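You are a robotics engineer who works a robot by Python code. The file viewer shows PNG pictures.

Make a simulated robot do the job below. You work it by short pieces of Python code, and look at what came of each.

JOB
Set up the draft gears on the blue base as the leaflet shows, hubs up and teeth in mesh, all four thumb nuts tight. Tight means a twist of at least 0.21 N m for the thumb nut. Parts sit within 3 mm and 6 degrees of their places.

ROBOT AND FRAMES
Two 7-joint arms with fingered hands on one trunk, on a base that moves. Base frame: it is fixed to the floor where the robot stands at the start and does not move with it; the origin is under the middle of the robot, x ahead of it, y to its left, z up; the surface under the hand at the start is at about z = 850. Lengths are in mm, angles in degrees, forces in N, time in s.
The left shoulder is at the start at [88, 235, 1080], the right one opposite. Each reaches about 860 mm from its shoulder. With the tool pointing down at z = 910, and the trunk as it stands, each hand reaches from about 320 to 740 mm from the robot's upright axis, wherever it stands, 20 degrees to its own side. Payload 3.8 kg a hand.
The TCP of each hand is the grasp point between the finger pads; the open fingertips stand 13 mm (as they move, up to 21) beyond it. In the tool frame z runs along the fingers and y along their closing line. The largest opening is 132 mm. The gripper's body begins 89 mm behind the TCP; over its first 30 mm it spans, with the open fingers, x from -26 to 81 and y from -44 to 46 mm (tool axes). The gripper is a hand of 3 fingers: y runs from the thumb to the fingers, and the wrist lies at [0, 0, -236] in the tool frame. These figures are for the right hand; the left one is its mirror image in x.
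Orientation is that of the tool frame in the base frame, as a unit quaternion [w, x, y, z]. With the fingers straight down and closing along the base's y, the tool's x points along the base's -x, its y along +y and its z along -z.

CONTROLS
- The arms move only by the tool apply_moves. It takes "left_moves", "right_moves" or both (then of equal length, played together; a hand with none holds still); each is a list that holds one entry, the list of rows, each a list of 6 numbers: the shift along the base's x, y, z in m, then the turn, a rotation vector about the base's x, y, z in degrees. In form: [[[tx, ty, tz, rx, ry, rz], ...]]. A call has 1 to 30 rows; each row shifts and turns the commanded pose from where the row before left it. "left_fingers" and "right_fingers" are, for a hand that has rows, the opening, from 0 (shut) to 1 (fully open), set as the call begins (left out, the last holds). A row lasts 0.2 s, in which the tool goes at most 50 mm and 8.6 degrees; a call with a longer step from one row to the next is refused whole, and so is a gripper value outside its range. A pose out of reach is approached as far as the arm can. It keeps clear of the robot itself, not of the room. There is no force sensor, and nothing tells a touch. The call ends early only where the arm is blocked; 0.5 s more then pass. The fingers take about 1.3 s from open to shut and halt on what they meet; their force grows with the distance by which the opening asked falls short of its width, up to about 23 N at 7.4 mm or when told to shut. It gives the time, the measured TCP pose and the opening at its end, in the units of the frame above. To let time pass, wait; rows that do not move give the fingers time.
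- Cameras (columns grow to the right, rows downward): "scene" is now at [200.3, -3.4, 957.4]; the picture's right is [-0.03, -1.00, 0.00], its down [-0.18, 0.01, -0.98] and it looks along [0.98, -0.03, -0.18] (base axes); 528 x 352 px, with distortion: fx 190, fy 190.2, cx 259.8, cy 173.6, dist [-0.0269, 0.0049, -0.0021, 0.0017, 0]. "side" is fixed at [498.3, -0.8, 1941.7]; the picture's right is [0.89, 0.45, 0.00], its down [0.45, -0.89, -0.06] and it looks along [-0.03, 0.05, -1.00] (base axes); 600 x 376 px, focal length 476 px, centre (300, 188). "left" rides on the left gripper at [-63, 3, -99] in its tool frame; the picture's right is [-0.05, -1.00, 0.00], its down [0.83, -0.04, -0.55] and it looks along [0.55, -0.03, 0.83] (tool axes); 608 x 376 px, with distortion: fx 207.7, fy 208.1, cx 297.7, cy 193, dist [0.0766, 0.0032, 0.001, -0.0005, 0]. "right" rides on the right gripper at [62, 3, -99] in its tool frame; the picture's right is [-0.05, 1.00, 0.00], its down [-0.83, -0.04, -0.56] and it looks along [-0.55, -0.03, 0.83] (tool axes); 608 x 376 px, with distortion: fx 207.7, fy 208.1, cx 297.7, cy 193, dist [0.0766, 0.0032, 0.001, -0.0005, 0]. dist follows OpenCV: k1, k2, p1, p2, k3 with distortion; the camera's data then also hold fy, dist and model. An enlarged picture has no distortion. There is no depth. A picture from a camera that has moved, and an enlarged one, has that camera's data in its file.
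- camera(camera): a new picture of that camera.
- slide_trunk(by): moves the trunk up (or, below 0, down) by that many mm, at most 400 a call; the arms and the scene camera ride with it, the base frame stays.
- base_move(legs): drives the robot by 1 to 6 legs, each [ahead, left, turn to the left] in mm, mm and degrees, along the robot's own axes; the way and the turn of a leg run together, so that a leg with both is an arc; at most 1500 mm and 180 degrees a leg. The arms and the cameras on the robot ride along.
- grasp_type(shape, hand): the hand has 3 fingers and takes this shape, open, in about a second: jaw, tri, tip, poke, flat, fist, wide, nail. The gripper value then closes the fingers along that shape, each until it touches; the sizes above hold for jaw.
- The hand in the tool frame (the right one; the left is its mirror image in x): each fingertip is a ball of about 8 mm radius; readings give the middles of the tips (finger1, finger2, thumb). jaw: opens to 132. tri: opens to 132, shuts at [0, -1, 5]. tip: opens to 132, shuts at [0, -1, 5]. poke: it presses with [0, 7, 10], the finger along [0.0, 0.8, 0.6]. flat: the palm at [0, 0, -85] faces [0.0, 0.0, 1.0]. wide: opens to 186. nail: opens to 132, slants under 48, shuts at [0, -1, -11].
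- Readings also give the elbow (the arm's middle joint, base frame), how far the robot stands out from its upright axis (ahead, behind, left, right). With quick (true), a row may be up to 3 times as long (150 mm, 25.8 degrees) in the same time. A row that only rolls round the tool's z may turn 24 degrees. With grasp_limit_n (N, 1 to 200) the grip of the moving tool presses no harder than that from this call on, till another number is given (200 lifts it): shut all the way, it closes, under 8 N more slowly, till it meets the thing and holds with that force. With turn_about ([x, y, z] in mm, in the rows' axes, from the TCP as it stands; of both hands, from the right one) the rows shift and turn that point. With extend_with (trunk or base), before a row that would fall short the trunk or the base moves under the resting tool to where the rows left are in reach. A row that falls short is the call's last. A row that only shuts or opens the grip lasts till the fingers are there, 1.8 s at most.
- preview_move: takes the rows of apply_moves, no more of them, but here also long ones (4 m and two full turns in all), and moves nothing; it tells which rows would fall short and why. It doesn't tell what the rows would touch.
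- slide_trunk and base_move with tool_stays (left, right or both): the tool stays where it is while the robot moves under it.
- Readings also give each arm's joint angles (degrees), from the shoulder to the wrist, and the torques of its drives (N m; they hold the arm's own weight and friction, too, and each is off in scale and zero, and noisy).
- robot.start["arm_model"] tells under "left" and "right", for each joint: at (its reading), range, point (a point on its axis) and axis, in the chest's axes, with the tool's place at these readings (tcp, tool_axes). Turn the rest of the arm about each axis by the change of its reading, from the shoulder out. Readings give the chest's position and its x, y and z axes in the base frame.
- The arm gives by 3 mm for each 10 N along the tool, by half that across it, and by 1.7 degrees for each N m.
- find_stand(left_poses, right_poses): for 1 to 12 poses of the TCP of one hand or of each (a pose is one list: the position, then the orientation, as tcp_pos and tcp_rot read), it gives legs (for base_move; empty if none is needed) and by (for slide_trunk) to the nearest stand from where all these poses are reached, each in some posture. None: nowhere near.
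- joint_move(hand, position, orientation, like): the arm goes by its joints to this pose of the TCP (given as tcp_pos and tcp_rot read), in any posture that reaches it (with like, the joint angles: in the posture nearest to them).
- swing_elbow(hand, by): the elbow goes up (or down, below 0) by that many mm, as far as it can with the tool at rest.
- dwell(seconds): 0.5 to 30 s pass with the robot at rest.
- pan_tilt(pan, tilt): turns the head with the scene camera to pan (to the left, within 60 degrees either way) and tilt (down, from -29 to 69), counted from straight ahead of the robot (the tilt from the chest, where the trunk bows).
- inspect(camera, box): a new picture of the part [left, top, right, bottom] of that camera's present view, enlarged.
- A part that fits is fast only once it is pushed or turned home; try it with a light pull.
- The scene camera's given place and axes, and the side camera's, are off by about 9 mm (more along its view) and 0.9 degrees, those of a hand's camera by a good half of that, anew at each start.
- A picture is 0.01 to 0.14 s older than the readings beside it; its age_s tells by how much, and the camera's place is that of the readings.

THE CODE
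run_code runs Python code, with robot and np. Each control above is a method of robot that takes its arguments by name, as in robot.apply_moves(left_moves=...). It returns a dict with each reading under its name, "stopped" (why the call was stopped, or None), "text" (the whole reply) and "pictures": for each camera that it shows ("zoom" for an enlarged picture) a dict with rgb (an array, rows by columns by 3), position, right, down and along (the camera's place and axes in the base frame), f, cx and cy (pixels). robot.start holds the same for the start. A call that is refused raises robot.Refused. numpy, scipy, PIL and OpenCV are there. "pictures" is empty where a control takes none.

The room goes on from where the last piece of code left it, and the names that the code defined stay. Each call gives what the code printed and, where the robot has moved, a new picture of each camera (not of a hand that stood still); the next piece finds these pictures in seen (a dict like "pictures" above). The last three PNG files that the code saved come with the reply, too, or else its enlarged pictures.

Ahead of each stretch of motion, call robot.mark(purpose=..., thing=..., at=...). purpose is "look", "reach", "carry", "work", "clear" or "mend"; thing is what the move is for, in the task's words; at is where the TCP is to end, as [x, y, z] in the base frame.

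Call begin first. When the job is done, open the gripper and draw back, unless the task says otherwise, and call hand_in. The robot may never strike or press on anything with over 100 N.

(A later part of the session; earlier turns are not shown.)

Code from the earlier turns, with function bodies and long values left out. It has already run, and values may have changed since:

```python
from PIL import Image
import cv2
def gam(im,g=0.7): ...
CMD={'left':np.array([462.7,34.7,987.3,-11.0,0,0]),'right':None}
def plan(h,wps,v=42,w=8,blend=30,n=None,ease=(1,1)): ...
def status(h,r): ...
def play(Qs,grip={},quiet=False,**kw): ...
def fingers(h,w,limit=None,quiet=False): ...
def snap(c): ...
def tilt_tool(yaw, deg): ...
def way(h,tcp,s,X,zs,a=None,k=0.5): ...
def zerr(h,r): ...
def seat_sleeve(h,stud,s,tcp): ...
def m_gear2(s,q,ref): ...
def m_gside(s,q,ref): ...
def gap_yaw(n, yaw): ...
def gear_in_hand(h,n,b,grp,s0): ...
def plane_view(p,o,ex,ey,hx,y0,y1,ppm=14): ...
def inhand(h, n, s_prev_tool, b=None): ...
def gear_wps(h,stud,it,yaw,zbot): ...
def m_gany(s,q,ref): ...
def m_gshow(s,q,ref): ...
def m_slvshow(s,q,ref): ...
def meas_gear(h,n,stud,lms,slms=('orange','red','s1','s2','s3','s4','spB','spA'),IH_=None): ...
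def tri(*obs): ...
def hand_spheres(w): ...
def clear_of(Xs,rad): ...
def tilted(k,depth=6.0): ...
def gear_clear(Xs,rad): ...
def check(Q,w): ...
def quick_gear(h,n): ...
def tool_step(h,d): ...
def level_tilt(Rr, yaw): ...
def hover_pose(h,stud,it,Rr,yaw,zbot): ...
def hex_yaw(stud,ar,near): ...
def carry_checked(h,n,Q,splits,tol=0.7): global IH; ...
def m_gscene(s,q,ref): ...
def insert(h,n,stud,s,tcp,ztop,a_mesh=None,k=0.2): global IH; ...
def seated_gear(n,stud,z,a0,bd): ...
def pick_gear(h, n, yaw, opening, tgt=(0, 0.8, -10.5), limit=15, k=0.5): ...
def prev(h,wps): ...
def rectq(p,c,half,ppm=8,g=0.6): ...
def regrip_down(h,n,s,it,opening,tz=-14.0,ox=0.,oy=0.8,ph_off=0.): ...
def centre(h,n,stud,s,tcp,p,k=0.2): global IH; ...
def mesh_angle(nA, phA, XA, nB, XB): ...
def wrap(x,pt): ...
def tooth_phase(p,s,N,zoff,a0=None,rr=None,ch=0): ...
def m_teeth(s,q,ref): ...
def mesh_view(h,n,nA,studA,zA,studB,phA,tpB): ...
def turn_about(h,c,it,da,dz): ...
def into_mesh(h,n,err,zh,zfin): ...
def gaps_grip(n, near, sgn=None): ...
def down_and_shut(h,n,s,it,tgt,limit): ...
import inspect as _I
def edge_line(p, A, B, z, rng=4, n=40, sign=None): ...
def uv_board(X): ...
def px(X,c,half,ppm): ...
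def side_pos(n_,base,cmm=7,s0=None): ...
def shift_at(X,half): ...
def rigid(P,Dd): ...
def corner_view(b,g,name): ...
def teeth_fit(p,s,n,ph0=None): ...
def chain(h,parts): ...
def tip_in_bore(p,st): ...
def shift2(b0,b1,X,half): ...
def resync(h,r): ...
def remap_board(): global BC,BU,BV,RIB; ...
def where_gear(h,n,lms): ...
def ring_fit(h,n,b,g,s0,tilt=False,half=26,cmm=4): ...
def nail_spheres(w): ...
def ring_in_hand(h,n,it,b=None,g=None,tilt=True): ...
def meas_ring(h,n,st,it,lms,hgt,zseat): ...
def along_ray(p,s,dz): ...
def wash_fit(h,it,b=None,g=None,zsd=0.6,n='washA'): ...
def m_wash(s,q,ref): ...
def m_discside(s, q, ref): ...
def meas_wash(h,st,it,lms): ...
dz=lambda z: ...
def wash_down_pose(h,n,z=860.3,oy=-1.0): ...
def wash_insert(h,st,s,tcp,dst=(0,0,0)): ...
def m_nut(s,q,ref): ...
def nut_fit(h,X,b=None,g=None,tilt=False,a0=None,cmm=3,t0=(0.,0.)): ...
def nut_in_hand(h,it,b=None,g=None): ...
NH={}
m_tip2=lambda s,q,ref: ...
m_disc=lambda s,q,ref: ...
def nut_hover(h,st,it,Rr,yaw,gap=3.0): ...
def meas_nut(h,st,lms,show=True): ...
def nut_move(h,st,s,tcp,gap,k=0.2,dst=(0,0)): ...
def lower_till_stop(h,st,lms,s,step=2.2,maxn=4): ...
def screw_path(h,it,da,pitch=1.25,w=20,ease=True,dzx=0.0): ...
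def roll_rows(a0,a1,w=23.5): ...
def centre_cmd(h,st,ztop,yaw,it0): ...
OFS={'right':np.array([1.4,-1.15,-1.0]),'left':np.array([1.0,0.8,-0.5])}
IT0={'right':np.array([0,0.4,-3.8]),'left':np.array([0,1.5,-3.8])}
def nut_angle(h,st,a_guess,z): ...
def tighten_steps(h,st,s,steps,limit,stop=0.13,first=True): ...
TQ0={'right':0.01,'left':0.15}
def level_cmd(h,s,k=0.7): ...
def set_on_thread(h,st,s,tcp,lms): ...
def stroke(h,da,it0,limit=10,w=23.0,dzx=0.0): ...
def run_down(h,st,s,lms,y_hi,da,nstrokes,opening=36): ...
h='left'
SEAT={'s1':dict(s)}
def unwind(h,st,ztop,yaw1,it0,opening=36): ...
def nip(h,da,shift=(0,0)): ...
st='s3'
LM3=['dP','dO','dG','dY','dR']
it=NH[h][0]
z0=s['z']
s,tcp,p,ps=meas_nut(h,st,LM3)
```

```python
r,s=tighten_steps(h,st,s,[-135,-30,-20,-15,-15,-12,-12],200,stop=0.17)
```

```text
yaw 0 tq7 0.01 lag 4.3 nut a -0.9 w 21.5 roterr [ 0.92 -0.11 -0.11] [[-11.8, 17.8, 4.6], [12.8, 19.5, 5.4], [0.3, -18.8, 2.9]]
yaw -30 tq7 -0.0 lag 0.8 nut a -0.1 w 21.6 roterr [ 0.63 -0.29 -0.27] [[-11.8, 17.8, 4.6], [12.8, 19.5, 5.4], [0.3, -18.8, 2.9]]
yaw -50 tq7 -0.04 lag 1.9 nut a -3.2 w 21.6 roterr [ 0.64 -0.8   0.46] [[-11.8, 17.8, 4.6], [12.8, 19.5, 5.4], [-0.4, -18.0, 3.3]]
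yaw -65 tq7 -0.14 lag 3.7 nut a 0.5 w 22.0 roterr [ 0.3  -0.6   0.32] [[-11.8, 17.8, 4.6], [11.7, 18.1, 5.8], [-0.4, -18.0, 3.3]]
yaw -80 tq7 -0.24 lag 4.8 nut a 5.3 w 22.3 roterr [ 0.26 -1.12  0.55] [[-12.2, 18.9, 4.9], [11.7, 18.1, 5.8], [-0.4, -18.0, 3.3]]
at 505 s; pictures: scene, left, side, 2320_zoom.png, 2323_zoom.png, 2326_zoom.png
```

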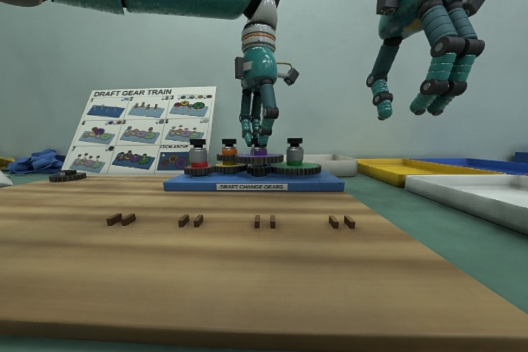

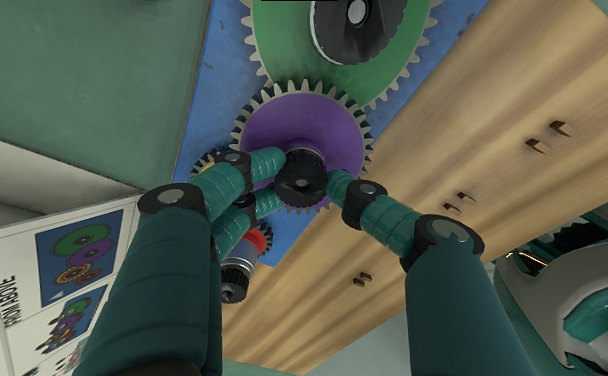

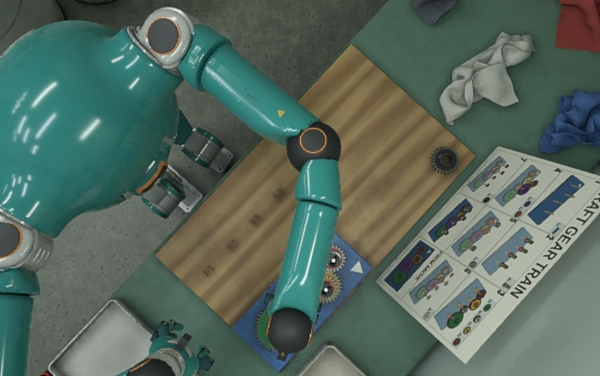

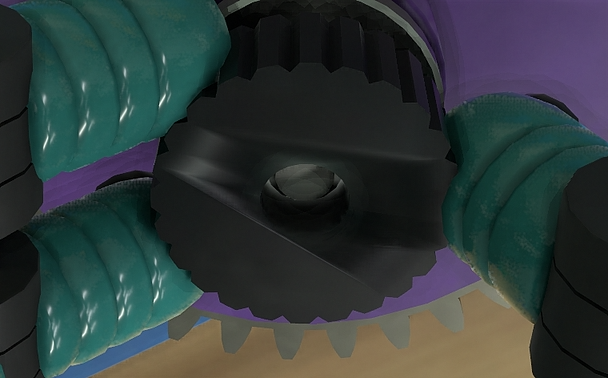

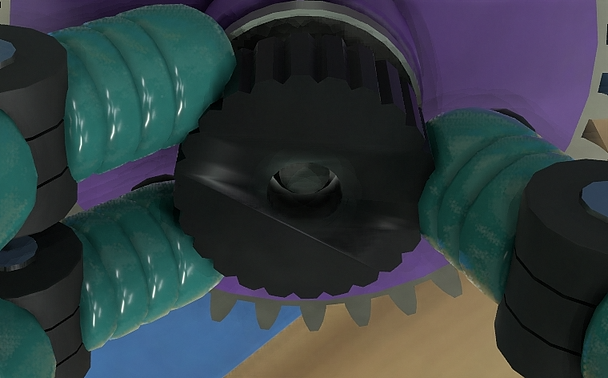

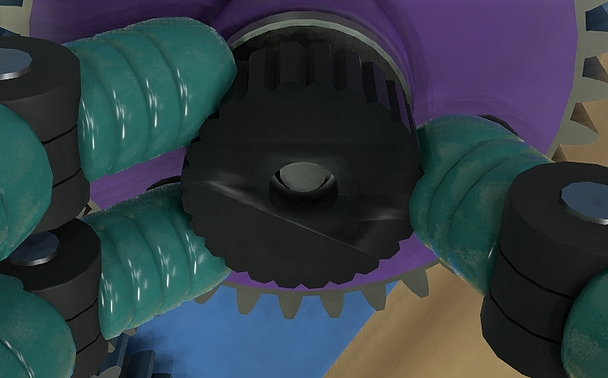

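```python
r,s=tighten_steps(h,st,s,[-15],200,stop=0.3,first=False)
print(status(h,r))
s,tcp,p,ps=meas_nut(h,st,LM3)
```

```text
yaw -95 tq7 -0.21 lag 7.3 nut a -2.4 w 22.4 roterr [ 0.29 -0.82  0.54] [[-11.4, 20.1, 4.2], [11.8, 16.9, 5.5], [-0.4, -18.0, 3.3]]
left t=506.0 cmd=[572.1, -167.2, 955.6, -95.0, 0.0, -0.0] err=[0.9, 1.4, -6.8] rot=[0.29, -0.82, 0.54] w=22.4 tips=[[-11.4, 20.1, 4.2], [11.8, 16.9, 5.5], [-0.4, -18.0, 3.3]] q=[123.1, 31.1, -69.2, 68.7, -85.5, 99.7, -108.2] tq=[17.43, 0.91, 6.26, 0.96, 0.62, -1.26, -0.11] stop=None
L156 [ 0.39 -0.22 -0.13  0.   -0.04  0.06] {'dP': 0.02, 'dG': 0.04, 'dR': 0.01}
nut [ 575.94 -167.36  953.33] tilt 0.26 -0.18 a -2.4 86 | bottom-tip [  0.02   0.02 -12.69] in tool [-2.52  2.81 -4.5 ] tcp-cmd [ 1.33  2.58 -6.79]
at 506 s; pictures: scene, left, side, a.png, b.png
```

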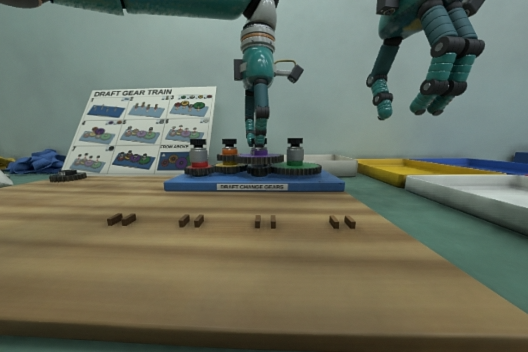

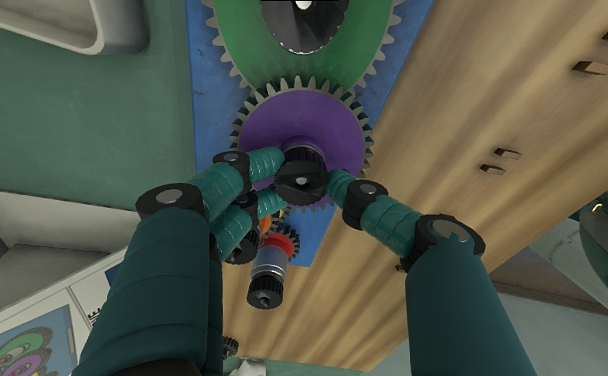

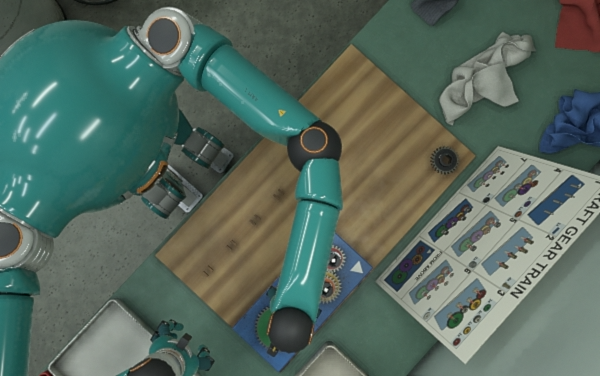

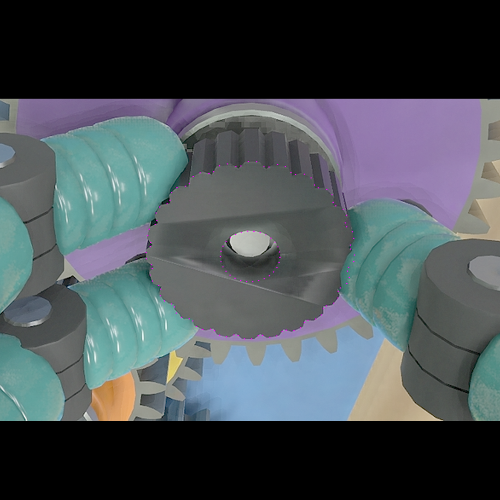

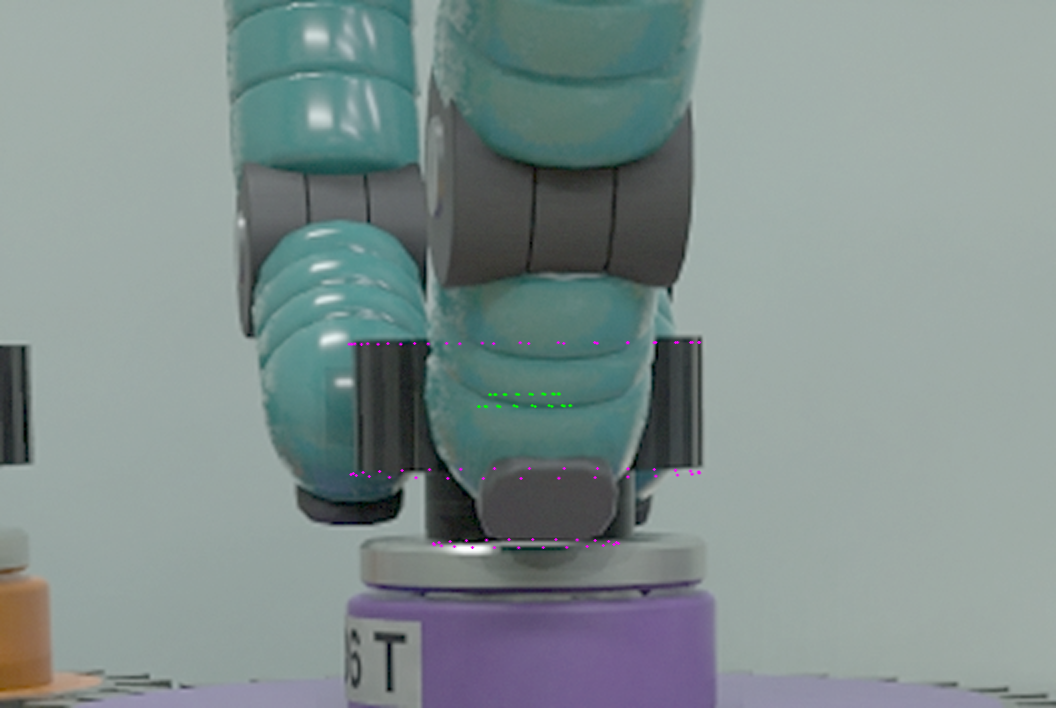

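```python
r=nip(h,-15,(0.3,1.2))
s,tcp,p,ps=meas_nut(h,st,LM3)
r_=robot.dwell(seconds=0.5); print(r_['left_joint torques'])
```

```text
left t=506.8 cmd=[573.2, -165.4, 955.5, -110.0, 0.0, -0.0] err=[1.0, 2.2, -6.5] rot=[0.24, -0.95, 0.62] w=21.4 tips=[[-11.6, 20.7, 5.3], [12.1, 11.7, 3.3], [-0.4, -18.0, 3.3]] q=[122.7, 31.5, -68.8, 69.2, -85.9, 99.8, -123.2] tq=[18.32, -0.23, 6.31, 2.24, 1.21, -1.53, -0.13] stop=None
L157 [-0.5   0.46  0.46  0.   -0.01  0.02] {'dP': 0.02, 'dO': 0.06, 'dG': 0.01, 'dR': 0.04}
nut [ 575.97 -167.41  953.3 ] tilt 0.2 -0.28 a -2.1 80 | bottom-tip [  0.08  -0.05 -12.72] in tool [-5.2   2.28 -4.75] tcp-cmd [ 2.45  3.68 -6.99]
[17.46, -1.02, 6.26, 1.79, 1.21, -1.54, -0.15]
at 507 s; pictures: scene, left, side, a.png, b.png
```

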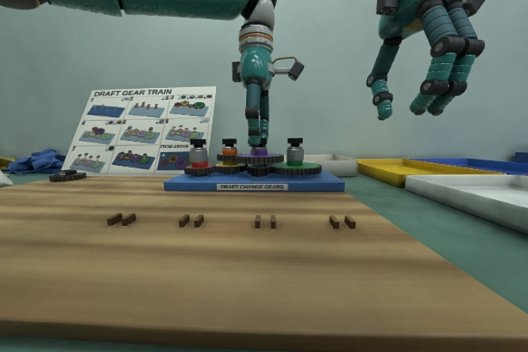

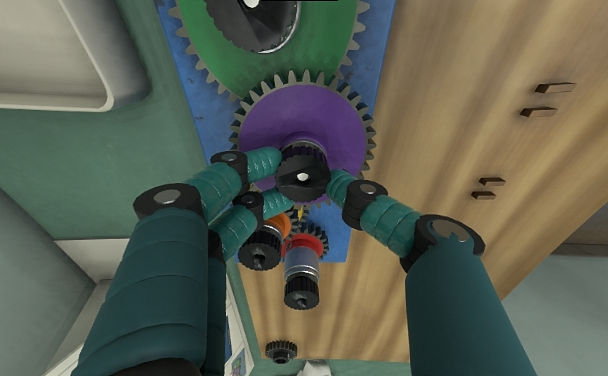

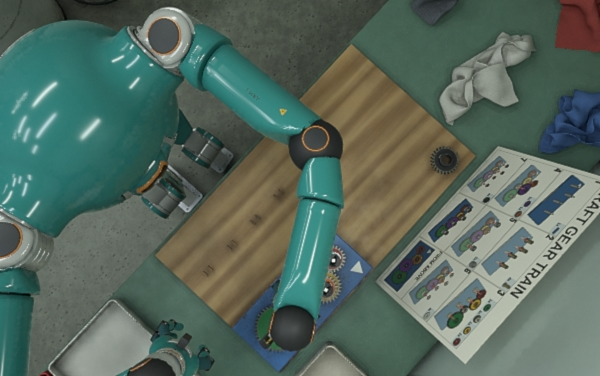

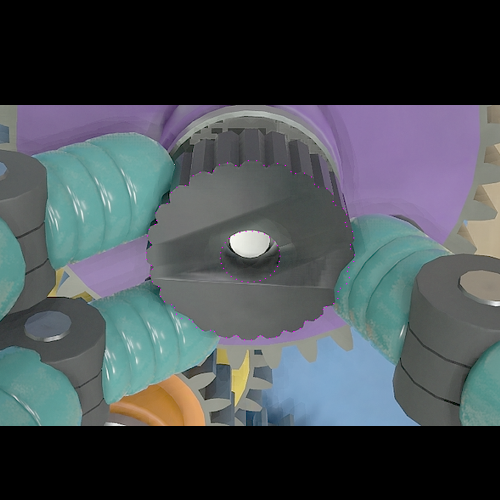

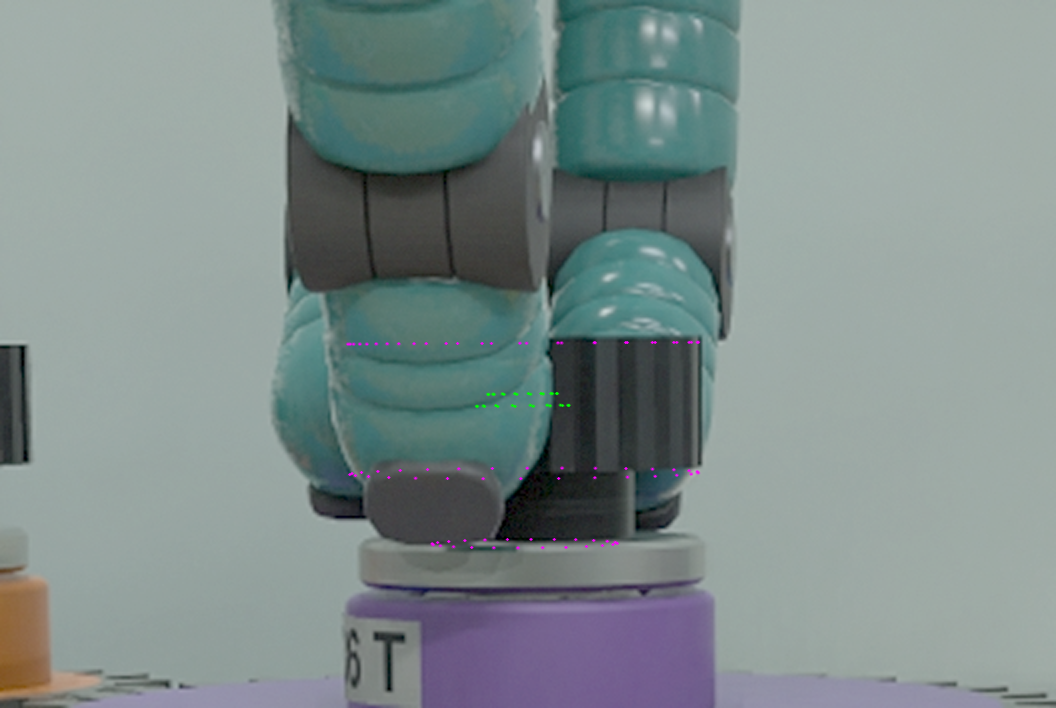

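```python
IT0['left']=np.array([2.0,2.3,-3.9]); OFS['left']=np.array([1.4,0.3,-6.3])
robot.mark(purpose='work',thing='tighten the thumb nut on the third stud with a fresh grip',at=[576.,-167.,955.])
c=CMD[h].copy(); g_=centre_cmd(h,st,953.45,-85,IT0[h]); print(c.round(1),g_.round(1))
Q=np.array([c,c]+[c+(g_-c)*t for t in (0.33,0.67,1.0)])
r=play({h:Q},{h:36})
NH[h]=(IT0[h],None); s,tcp,p,ps=meas_nut(h,st,LM3)
```

```text
[ 573.2 -165.4  955.5 -110.     0.    -0. ] [ 572.5 -169.8  955.8  -85.     0.     0. ]
left t=509.4 cmd=[572.5, -169.8, 955.8, -85.0, 0.0, 0.0] err=[-0.6, -0.4, -6.5] rot=[0.35, -0.63, 0.27] w=38.3 tips=[[-12.7, 26.7, 5.0], [12.3, 27.6, 5.4], [0.4, -26.5, 3.9]] q=[124.1, 30.5, -70.8, 67.5, -84.2, 98.8, -98.8] tq=[16.88, 2.64, 4.98, -0.15, 0.06, -0.09, 0.11] stop=None
L158 [ 0.7   0.46 -0.4   0.   -0.05 -0.02] {'dP': 0.04, 'dG': 0.04, 'dR': 0.02}
nut [ 575.95 -167.47  953.5 ] tilt 0.16 0.01 a 14.0 119 | bottom-tip [ -0.02  -0.12 -12.52] in tool [ 1.86  3.04 -3.71] tcp-cmd [ 0.7   0.22 -6.11]
at 509 s; pictures: scene, left, side, a.png, b.png
```

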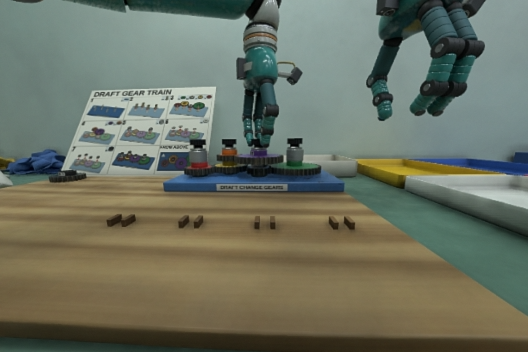

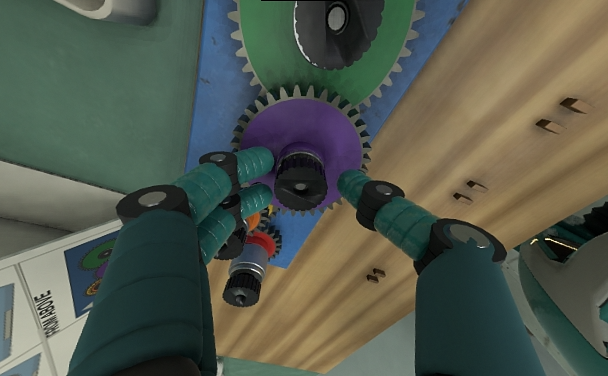

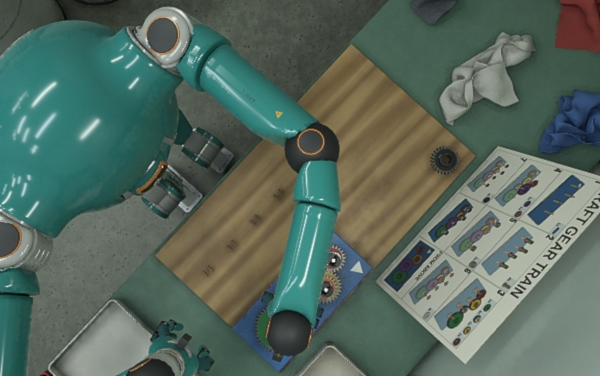

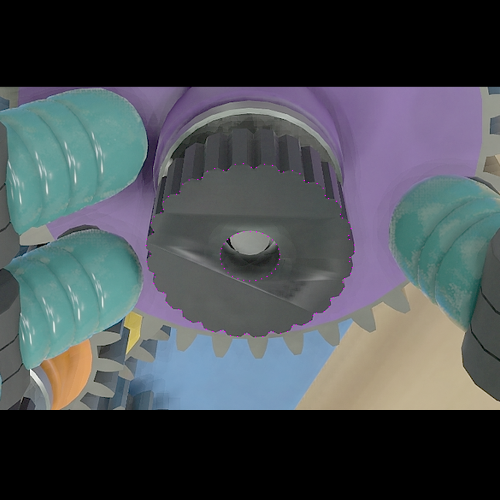

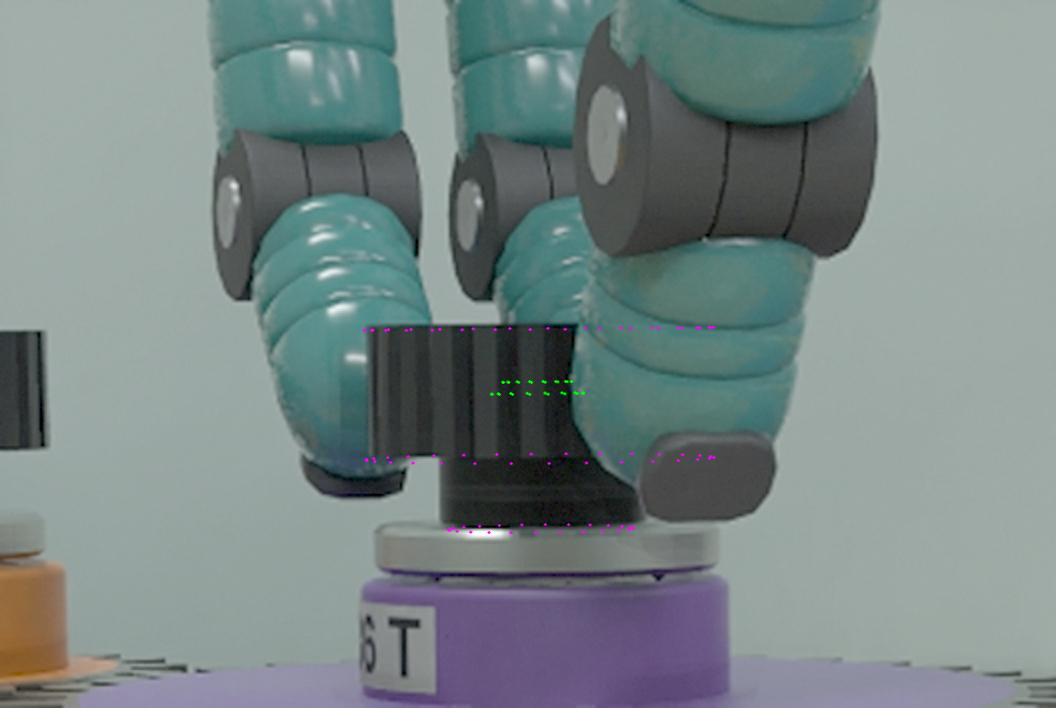

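```python
def nips(h,st,s,steps,close=True,stop=0.36):
    a_prev=s['a']; tot=0
    for da in steps:
        Q=screw_path(h,IT0[h],da,w=20)
        if close: Q=np.vstack([Q[:1],Q[:1],Q]); close=False
        r=play({h:Q},{h:0},quiet=True,grasp_limit_n=200)
        b=snap(h); p_,s_,it_,Rr_=nut_in_hand(h,NH[h][0],b,None); NH[h]=(it_,Rr_)
        turned=-(wrap(s_['a']-a_prev+5,15)-5); tot+=turned; a_prev=s_['a']; tq=TQ0[h]-r[h+'_joint torques'][6]
        print('yaw',round(CMD[h][3]),'T',round(tq,2),'nut turned',round(turned,1),'sum',round(tot,1),'a',round(s_['a'],1),'in tool',it_.round(2),'tq56',r[h+'_joint torques'][4:6],r[h+'_fingertips'])
        if tq>stop or it_[0]<-2.2: break
    return r,s_
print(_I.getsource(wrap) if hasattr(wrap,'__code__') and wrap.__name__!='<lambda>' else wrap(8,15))
r,s=nips(h,st,s,[-12,-8,-8])
```

```text
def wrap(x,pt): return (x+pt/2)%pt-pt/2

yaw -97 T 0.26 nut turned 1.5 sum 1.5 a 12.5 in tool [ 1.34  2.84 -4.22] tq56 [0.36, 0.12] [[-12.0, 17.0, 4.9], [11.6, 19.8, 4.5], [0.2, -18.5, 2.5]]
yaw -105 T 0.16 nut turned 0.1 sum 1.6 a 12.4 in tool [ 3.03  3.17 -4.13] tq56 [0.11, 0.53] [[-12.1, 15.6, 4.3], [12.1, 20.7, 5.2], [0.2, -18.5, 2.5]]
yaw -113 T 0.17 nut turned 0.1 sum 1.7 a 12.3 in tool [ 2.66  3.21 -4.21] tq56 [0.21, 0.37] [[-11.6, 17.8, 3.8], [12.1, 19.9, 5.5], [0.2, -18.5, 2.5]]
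at 513 s; pictures: scene, left, side, 2366_zoom.png, 2369_zoom.png, 2372_zoom.png
```

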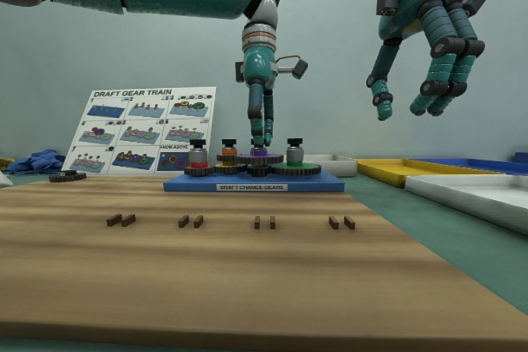

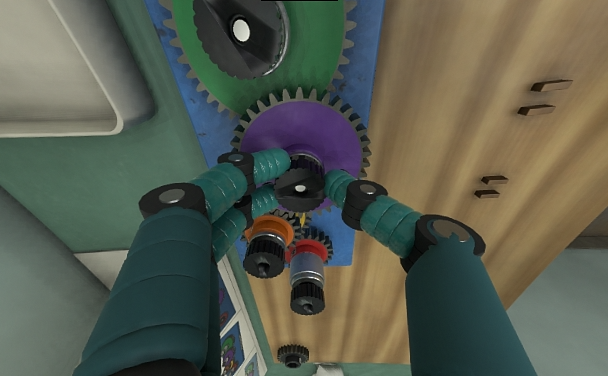

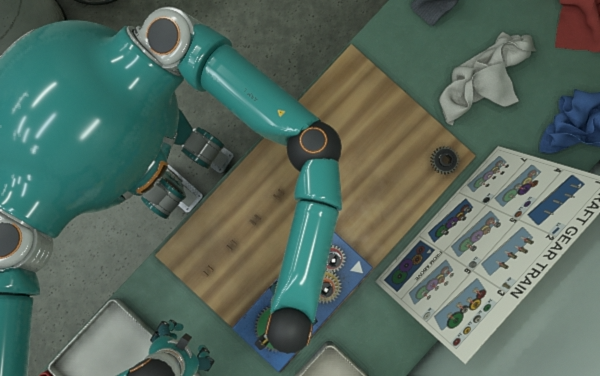

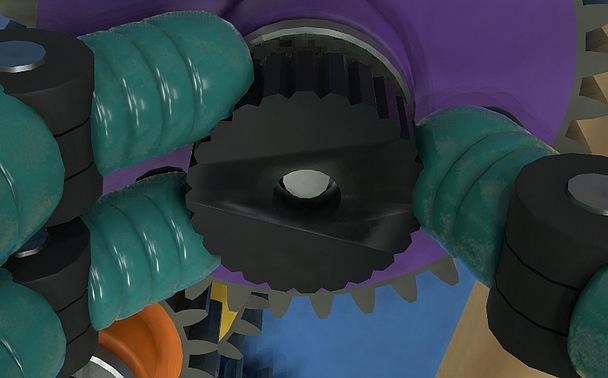

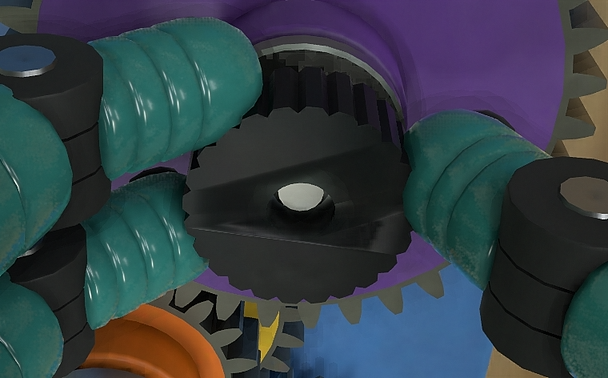

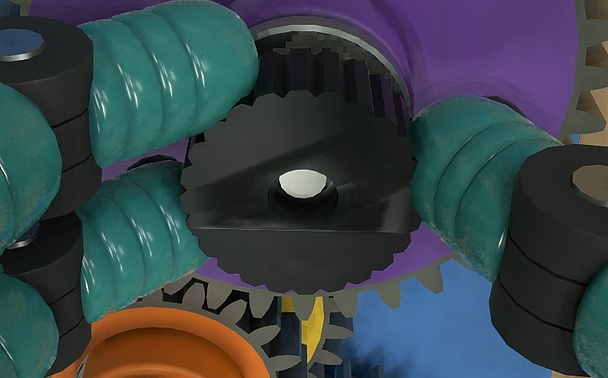

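```python
TQ0['left']=0.115
print(CMD[h].round(2),NH[h][0])
IT0['left']=np.array([-0.2,2.6,-3.9]); OFS['left']=np.array([0.8,0.25,-6.15])
c=CMD[h].copy(); g_=centre_cmd(h,st,953.45,-103,IT0[h]); print(g_.round(1))
r=play({h:np.array([c,c,(c+g_)/2,g_])},{h:34})
NH[h]=(IT0[h],None); s,tcp,p,ps=meas_nut(h,st,LM3)
```

```text
[ 571.67 -168.54  955.75 -113.      0.     -0.  ] [ 2.66014094  3.20550047 -4.20551814]
[ 572.7 -166.8  955.7 -103.     0.     0. ]
left t=514.4 cmd=[572.7, -166.8, 955.7, -103.0, 0.0, 0.0] err=[0.6, 0.5, -5.5] rot=[-0.25, -0.79, 0.18] w=33.8 tips=[[-12.2, 24.1, 5.1], [11.6, 24.7, 6.3], [0.0, -26.1, 4.8]] q=[123.4, 31.4, -69.9, 68.9, -84.7, 98.8, -116.6] tq=[16.08, 2.18, 4.92, 0.02, 0.04, -0.18, 0.14] stop=None
L159 [-0.34  0.07 -0.53  0.03 -0.02 -0.03] {'dP': 0.08, 'dO': 0.03, 'dG': 0.03, 'dR': 0.07}
nut [ 576.02 -167.43  953.65] tilt 0.09 -0.04 a 13.6 120 | bottom-tip [  0.06  -0.1  -12.37] in tool [-0.61  2.66 -3.32] tcp-cmd [ 0.93  0.51 -5.4 ]
at 514 s; pictures: scene, left, side, a.png, b.png
```

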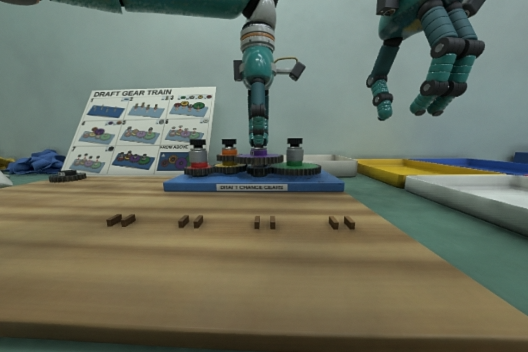

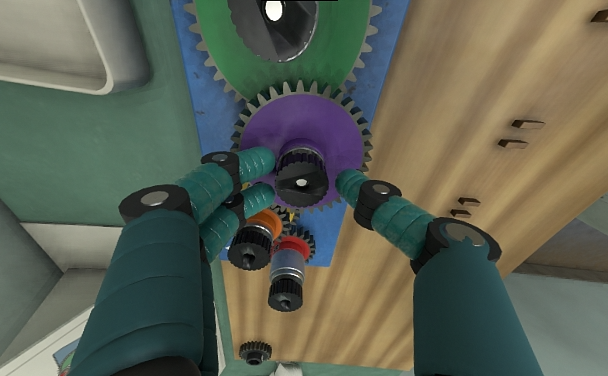

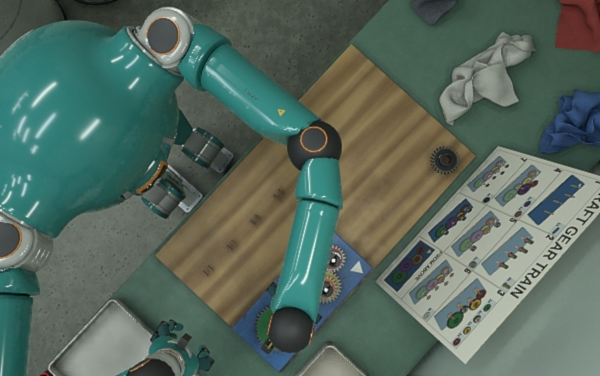

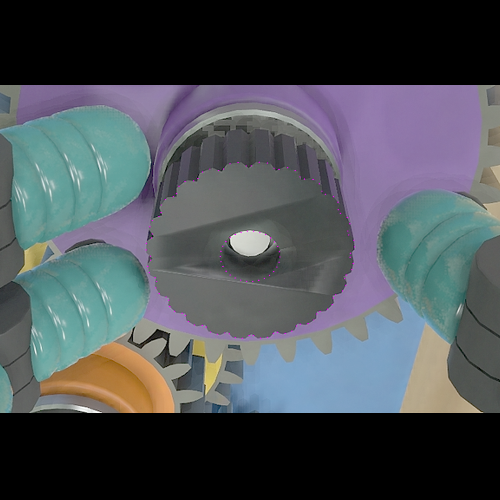

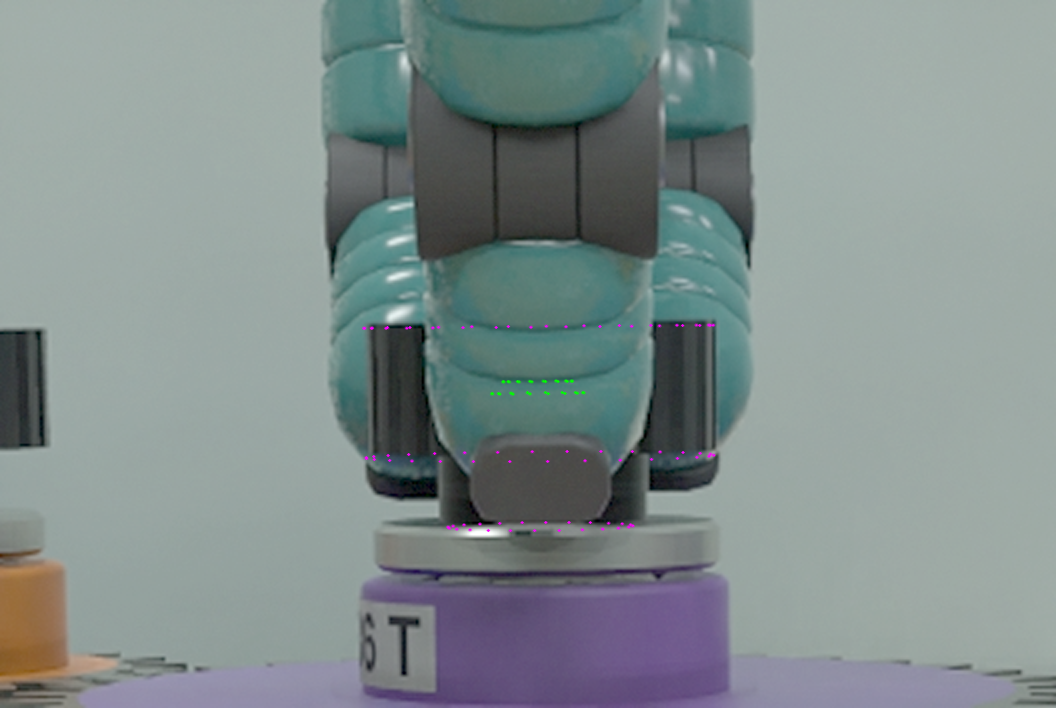

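```python
XV=[-0.2]
def nip2(h,st,s,da,xv1,close=False):
    c=CMD[h].copy(); it0=IT0[h].copy(); f=lambda ps,xv:centre_cmd(h,st,953.45,ps,np.array([xv,it0[1],it0[2]]))
    e0=c-f(c[3],XV[0]); N=int(np.ceil(abs(da)/4))
    if close: fingers(h,0,limit=200,quiet=True)
    Q=np.array([f(c[3]+da*t,XV[0]+(xv1-XV[0])*t)+e0 for t in np.linspace(0,1,N+1)]); XV[0]=xv1
    r=play({h:Q},quiet=True)
    b=snap(h); p_,s_,it_,Rr_=nut_in_hand(h,NH[h][0],b,None); NH[h]=(it_,Rr_)
    turned=-(wrap(s_['a']-s['a']+5,15)-5); tq=TQ0[h]-r[h+'_joint torques'][6]
    print('yaw',round(CMD[h][3]),'T',round(tq,2),'nut turned',round(turned,1),'a',round(s_['a'],1),'in tool',it_.round(2),'tq56',r[h+'_joint torques'][4:6],r[h+'_fingertips'])
    return r,s_
r,s=nip2(h,st,s,-11,2.3,close=True)
```

```text
yaw -114 T 0.29 nut turned 0.8 a 12.8 in tool [-0.41  2.78 -3.98] tq56 [0.73, -0.93] [[-12.1, 18.1, 5.5], [12.0, 17.7, 5.0], [0.4, -17.0, 3.6]]
at 517 s; pictures: scene, left, side, 2388_zoom.png
```

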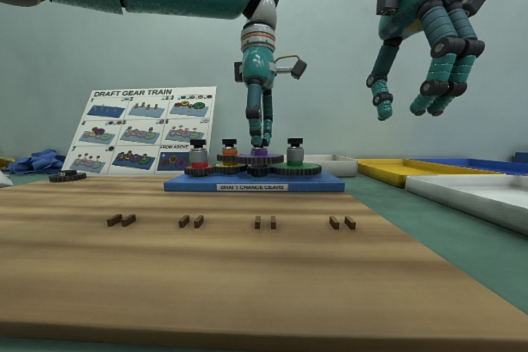

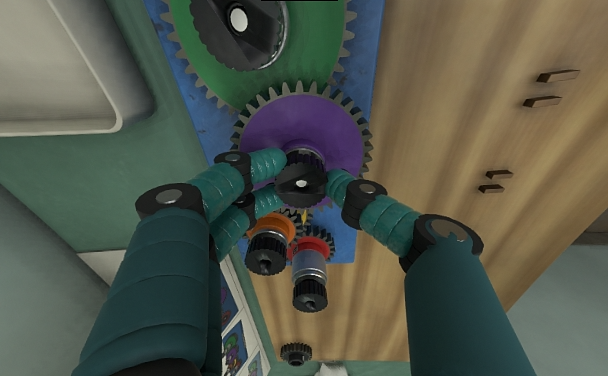

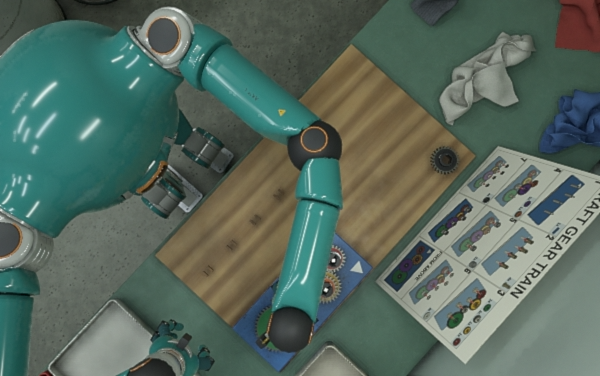

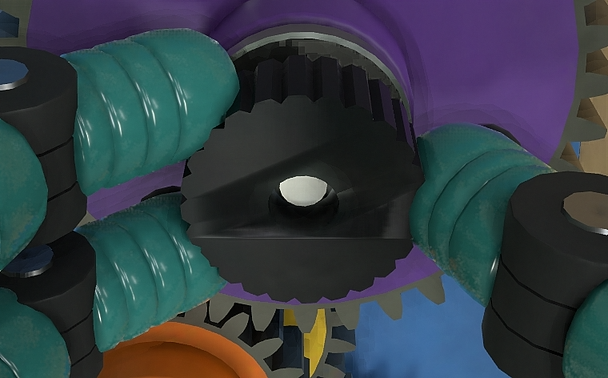

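```python
r,s=nip2(h,st,s,-6,2.6)
if -1.8<NH[h][0][0]<0.8: r,s=nip2(h,st,s,-6,2.8)
```

```text
yaw -120 T 0.3 nut turned 0.8 a 12.0 in tool [-0.7   2.68 -4.14] tq56 [0.93, -1.08] [[-11.9, 19.0, 4.7], [12.0, 17.7, 5.0], [0.4, -17.0, 3.6]]
yaw -126 T 0.36 nut turned 1.9 a 10.1 in tool [-1.03  2.74 -4.08] tq56 [0.93, -1.09] [[-11.9, 19.0, 4.7], [12.4, 16.8, 5.2], [0.4, -17.0, 3.6]]
at 518 s; pictures: scene, left, side, 2392_zoom.png, 2395_zoom.png
```

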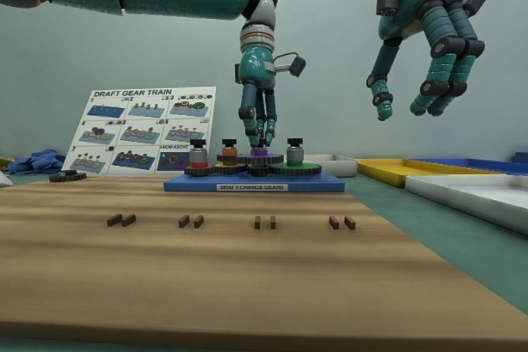

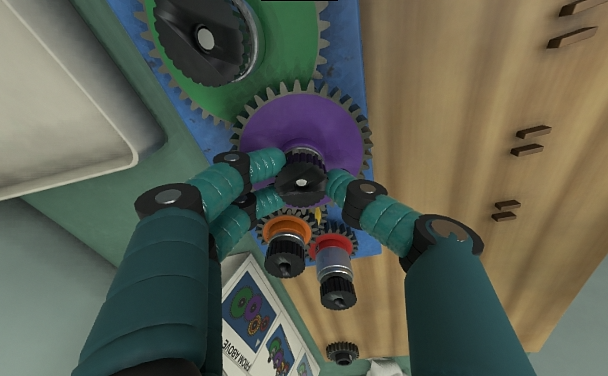

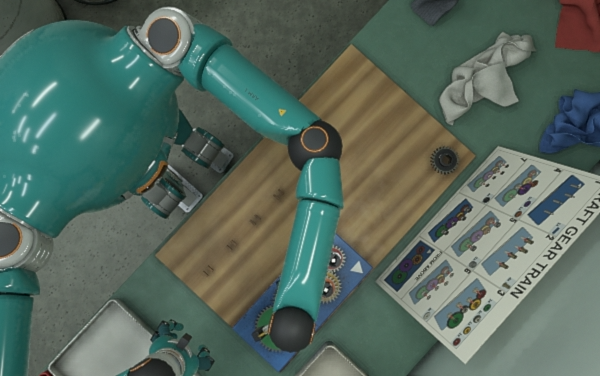

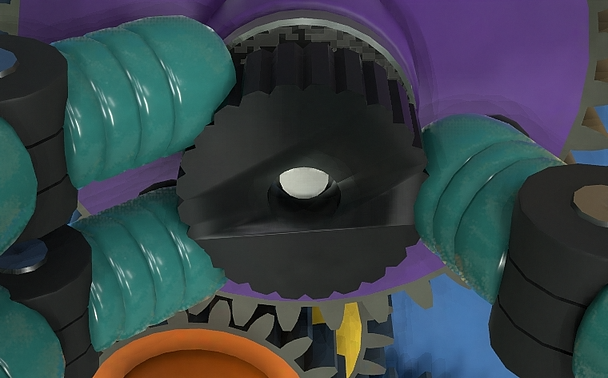

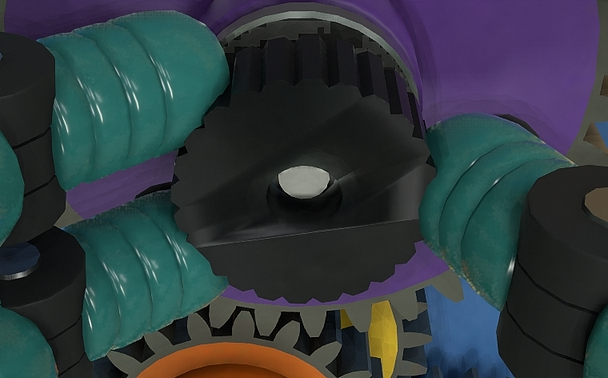

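```python
SEAT['s3']=dict(s)
c=CMD[h].copy()
wps=[[c[0],c[1],1005,c[3]+3],[520,-20,1020,c[3]+32],[440,260,1020,-50]]
print(prev(h,wps))
Q=plan(h,wps,blend=[18,50]); print(Q.round(1)[:,:4].tolist())
robot.mark(purpose='clear',thing='left hand away from the gear train',at=[440.,260.,1020.])
Q=np.vstack([Q[:1],Q]); r=play({h:Q},{h:44})
```

```text
every row is in reach
[[571.4, -168.3, 955.7, -126.0], [571.4, -168.3, 968.2, -125.2], [569.0, -161.4, 1003.3, -121.8], [556.2, -124.3, 1009.4, -114.4], [543.1, -86.7, 1013.3, -107.0], [530.2, -49.0, 1016.9, -99.7], [517.9, -11.0, 1019.2, -92.9], [506.5, 27.3, 1020.0, -86.6], [495.5, 65.7, 1020.0, -80.5], [484.5, 104.2, 1020.0, -74.5], [473.5, 142.6, 1020.0, -68.4], [462.6, 181.1, 1020.0, -62.4], [451.6, 219.5, 1020.0, -56.4], [442.9, 249.9, 1020.0, -51.6], [440.0, 260.0, 1020.0, -50.0]]
left t=522.3 cmd=[440.0, 260.0, 1020.0, -50.0, 0.0, 0.0] err=[0.2, 0.9, -6.0] rot=[0.53, -0.5, 0.2] w=43.5 tips=[[-12.0, 30.2, 5.1], [12.3, 29.4, 5.3], [0.4, -31.1, 3.6]] q=[116.6, 115.0, -64.4, 126.1, -62.4, 101.1, -86.7] tq=[3.93, -0.16, 4.73, -2.21, 0.12, -0.24, 0.12] stop=None
at 522 s; pictures: scene, left, side
```

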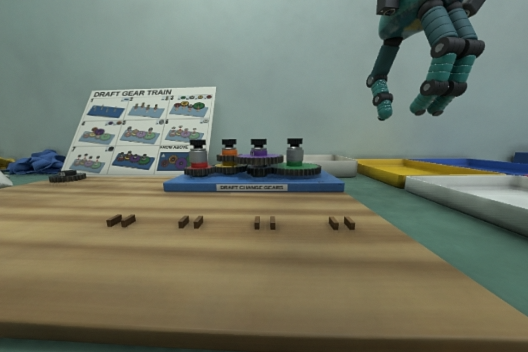

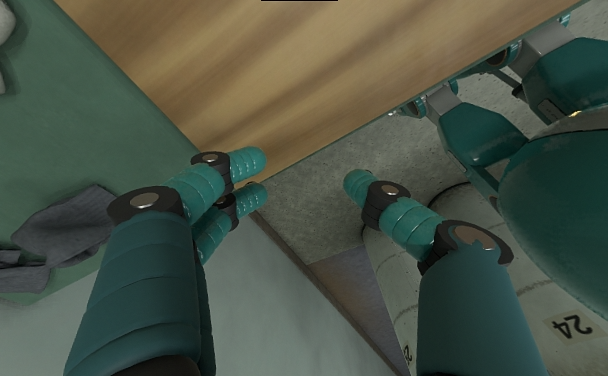

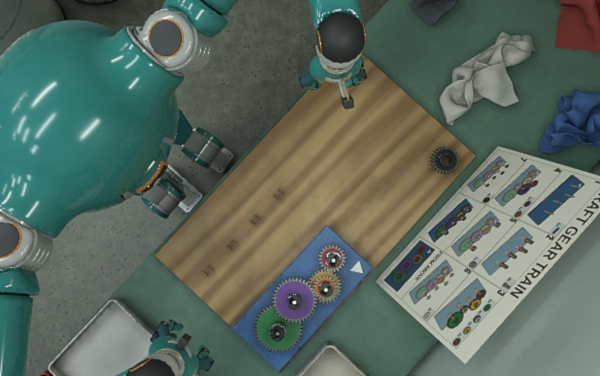

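```python
a=robot.inspect(camera='scene',box=[172,125,332,200])['pictures']['zoom']['rgb']
b=robot.inspect(camera='side',box=[235,225,385,372])['pictures']['zoom']['rgb']
c_=robot.inspect(camera='side',box=[372,140,600,368])['pictures']['zoom']['rgb']
Image.fromarray(gam(a,0.8)).save('a.png'); Image.fromarray(cv2.resize(gam(b,0.8),None,fx=2,fy=2,interpolation=cv2.INTER_CUBIC)).save('b.png')
d_=robot.inspect(camera='scene',box=[62,82,222,180])['pictures']['zoom']['rgb']
Image.fromarray(gam(d_,0.9)).save('c.png')
```

```text
at 522 s; pictures: a.png, b.png, c.png
```

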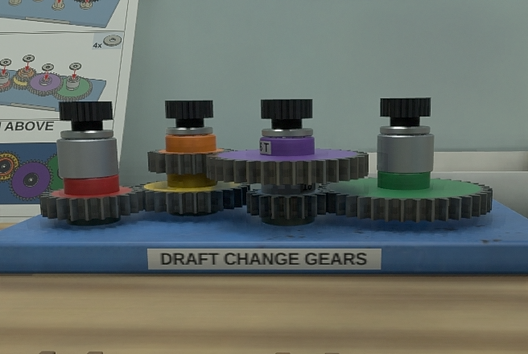

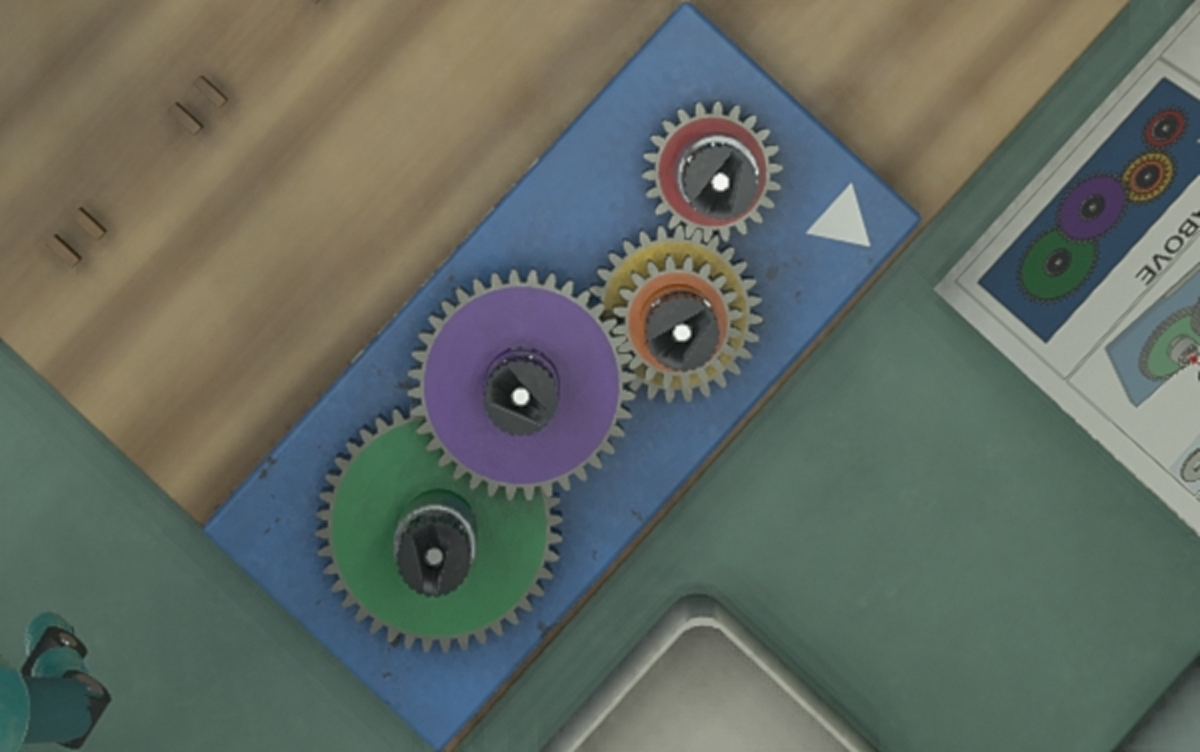

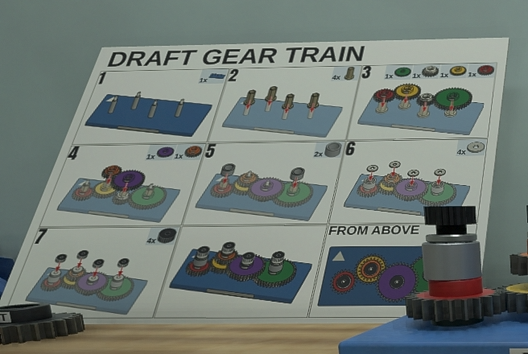

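```python
s0=robot.start['pictures']['side']['rgb']; s1_=snap('side')['rgb']
Image.fromarray(np.hstack([s0,s1_])).save('a.png')
d=np.abs(cv2.GaussianBlur(s0,(3,3),0).astype(int)-cv2.GaussianBlur(s1_,(3,3),0).astype(int)).max(2)
Image.fromarray(cv2.resize(np.clip(d*4,0,255).astype(np.uint8),None,fx=2,fy=2)).save('b.png')
```

```text
at 522 s; pictures: a.png, b.png
```

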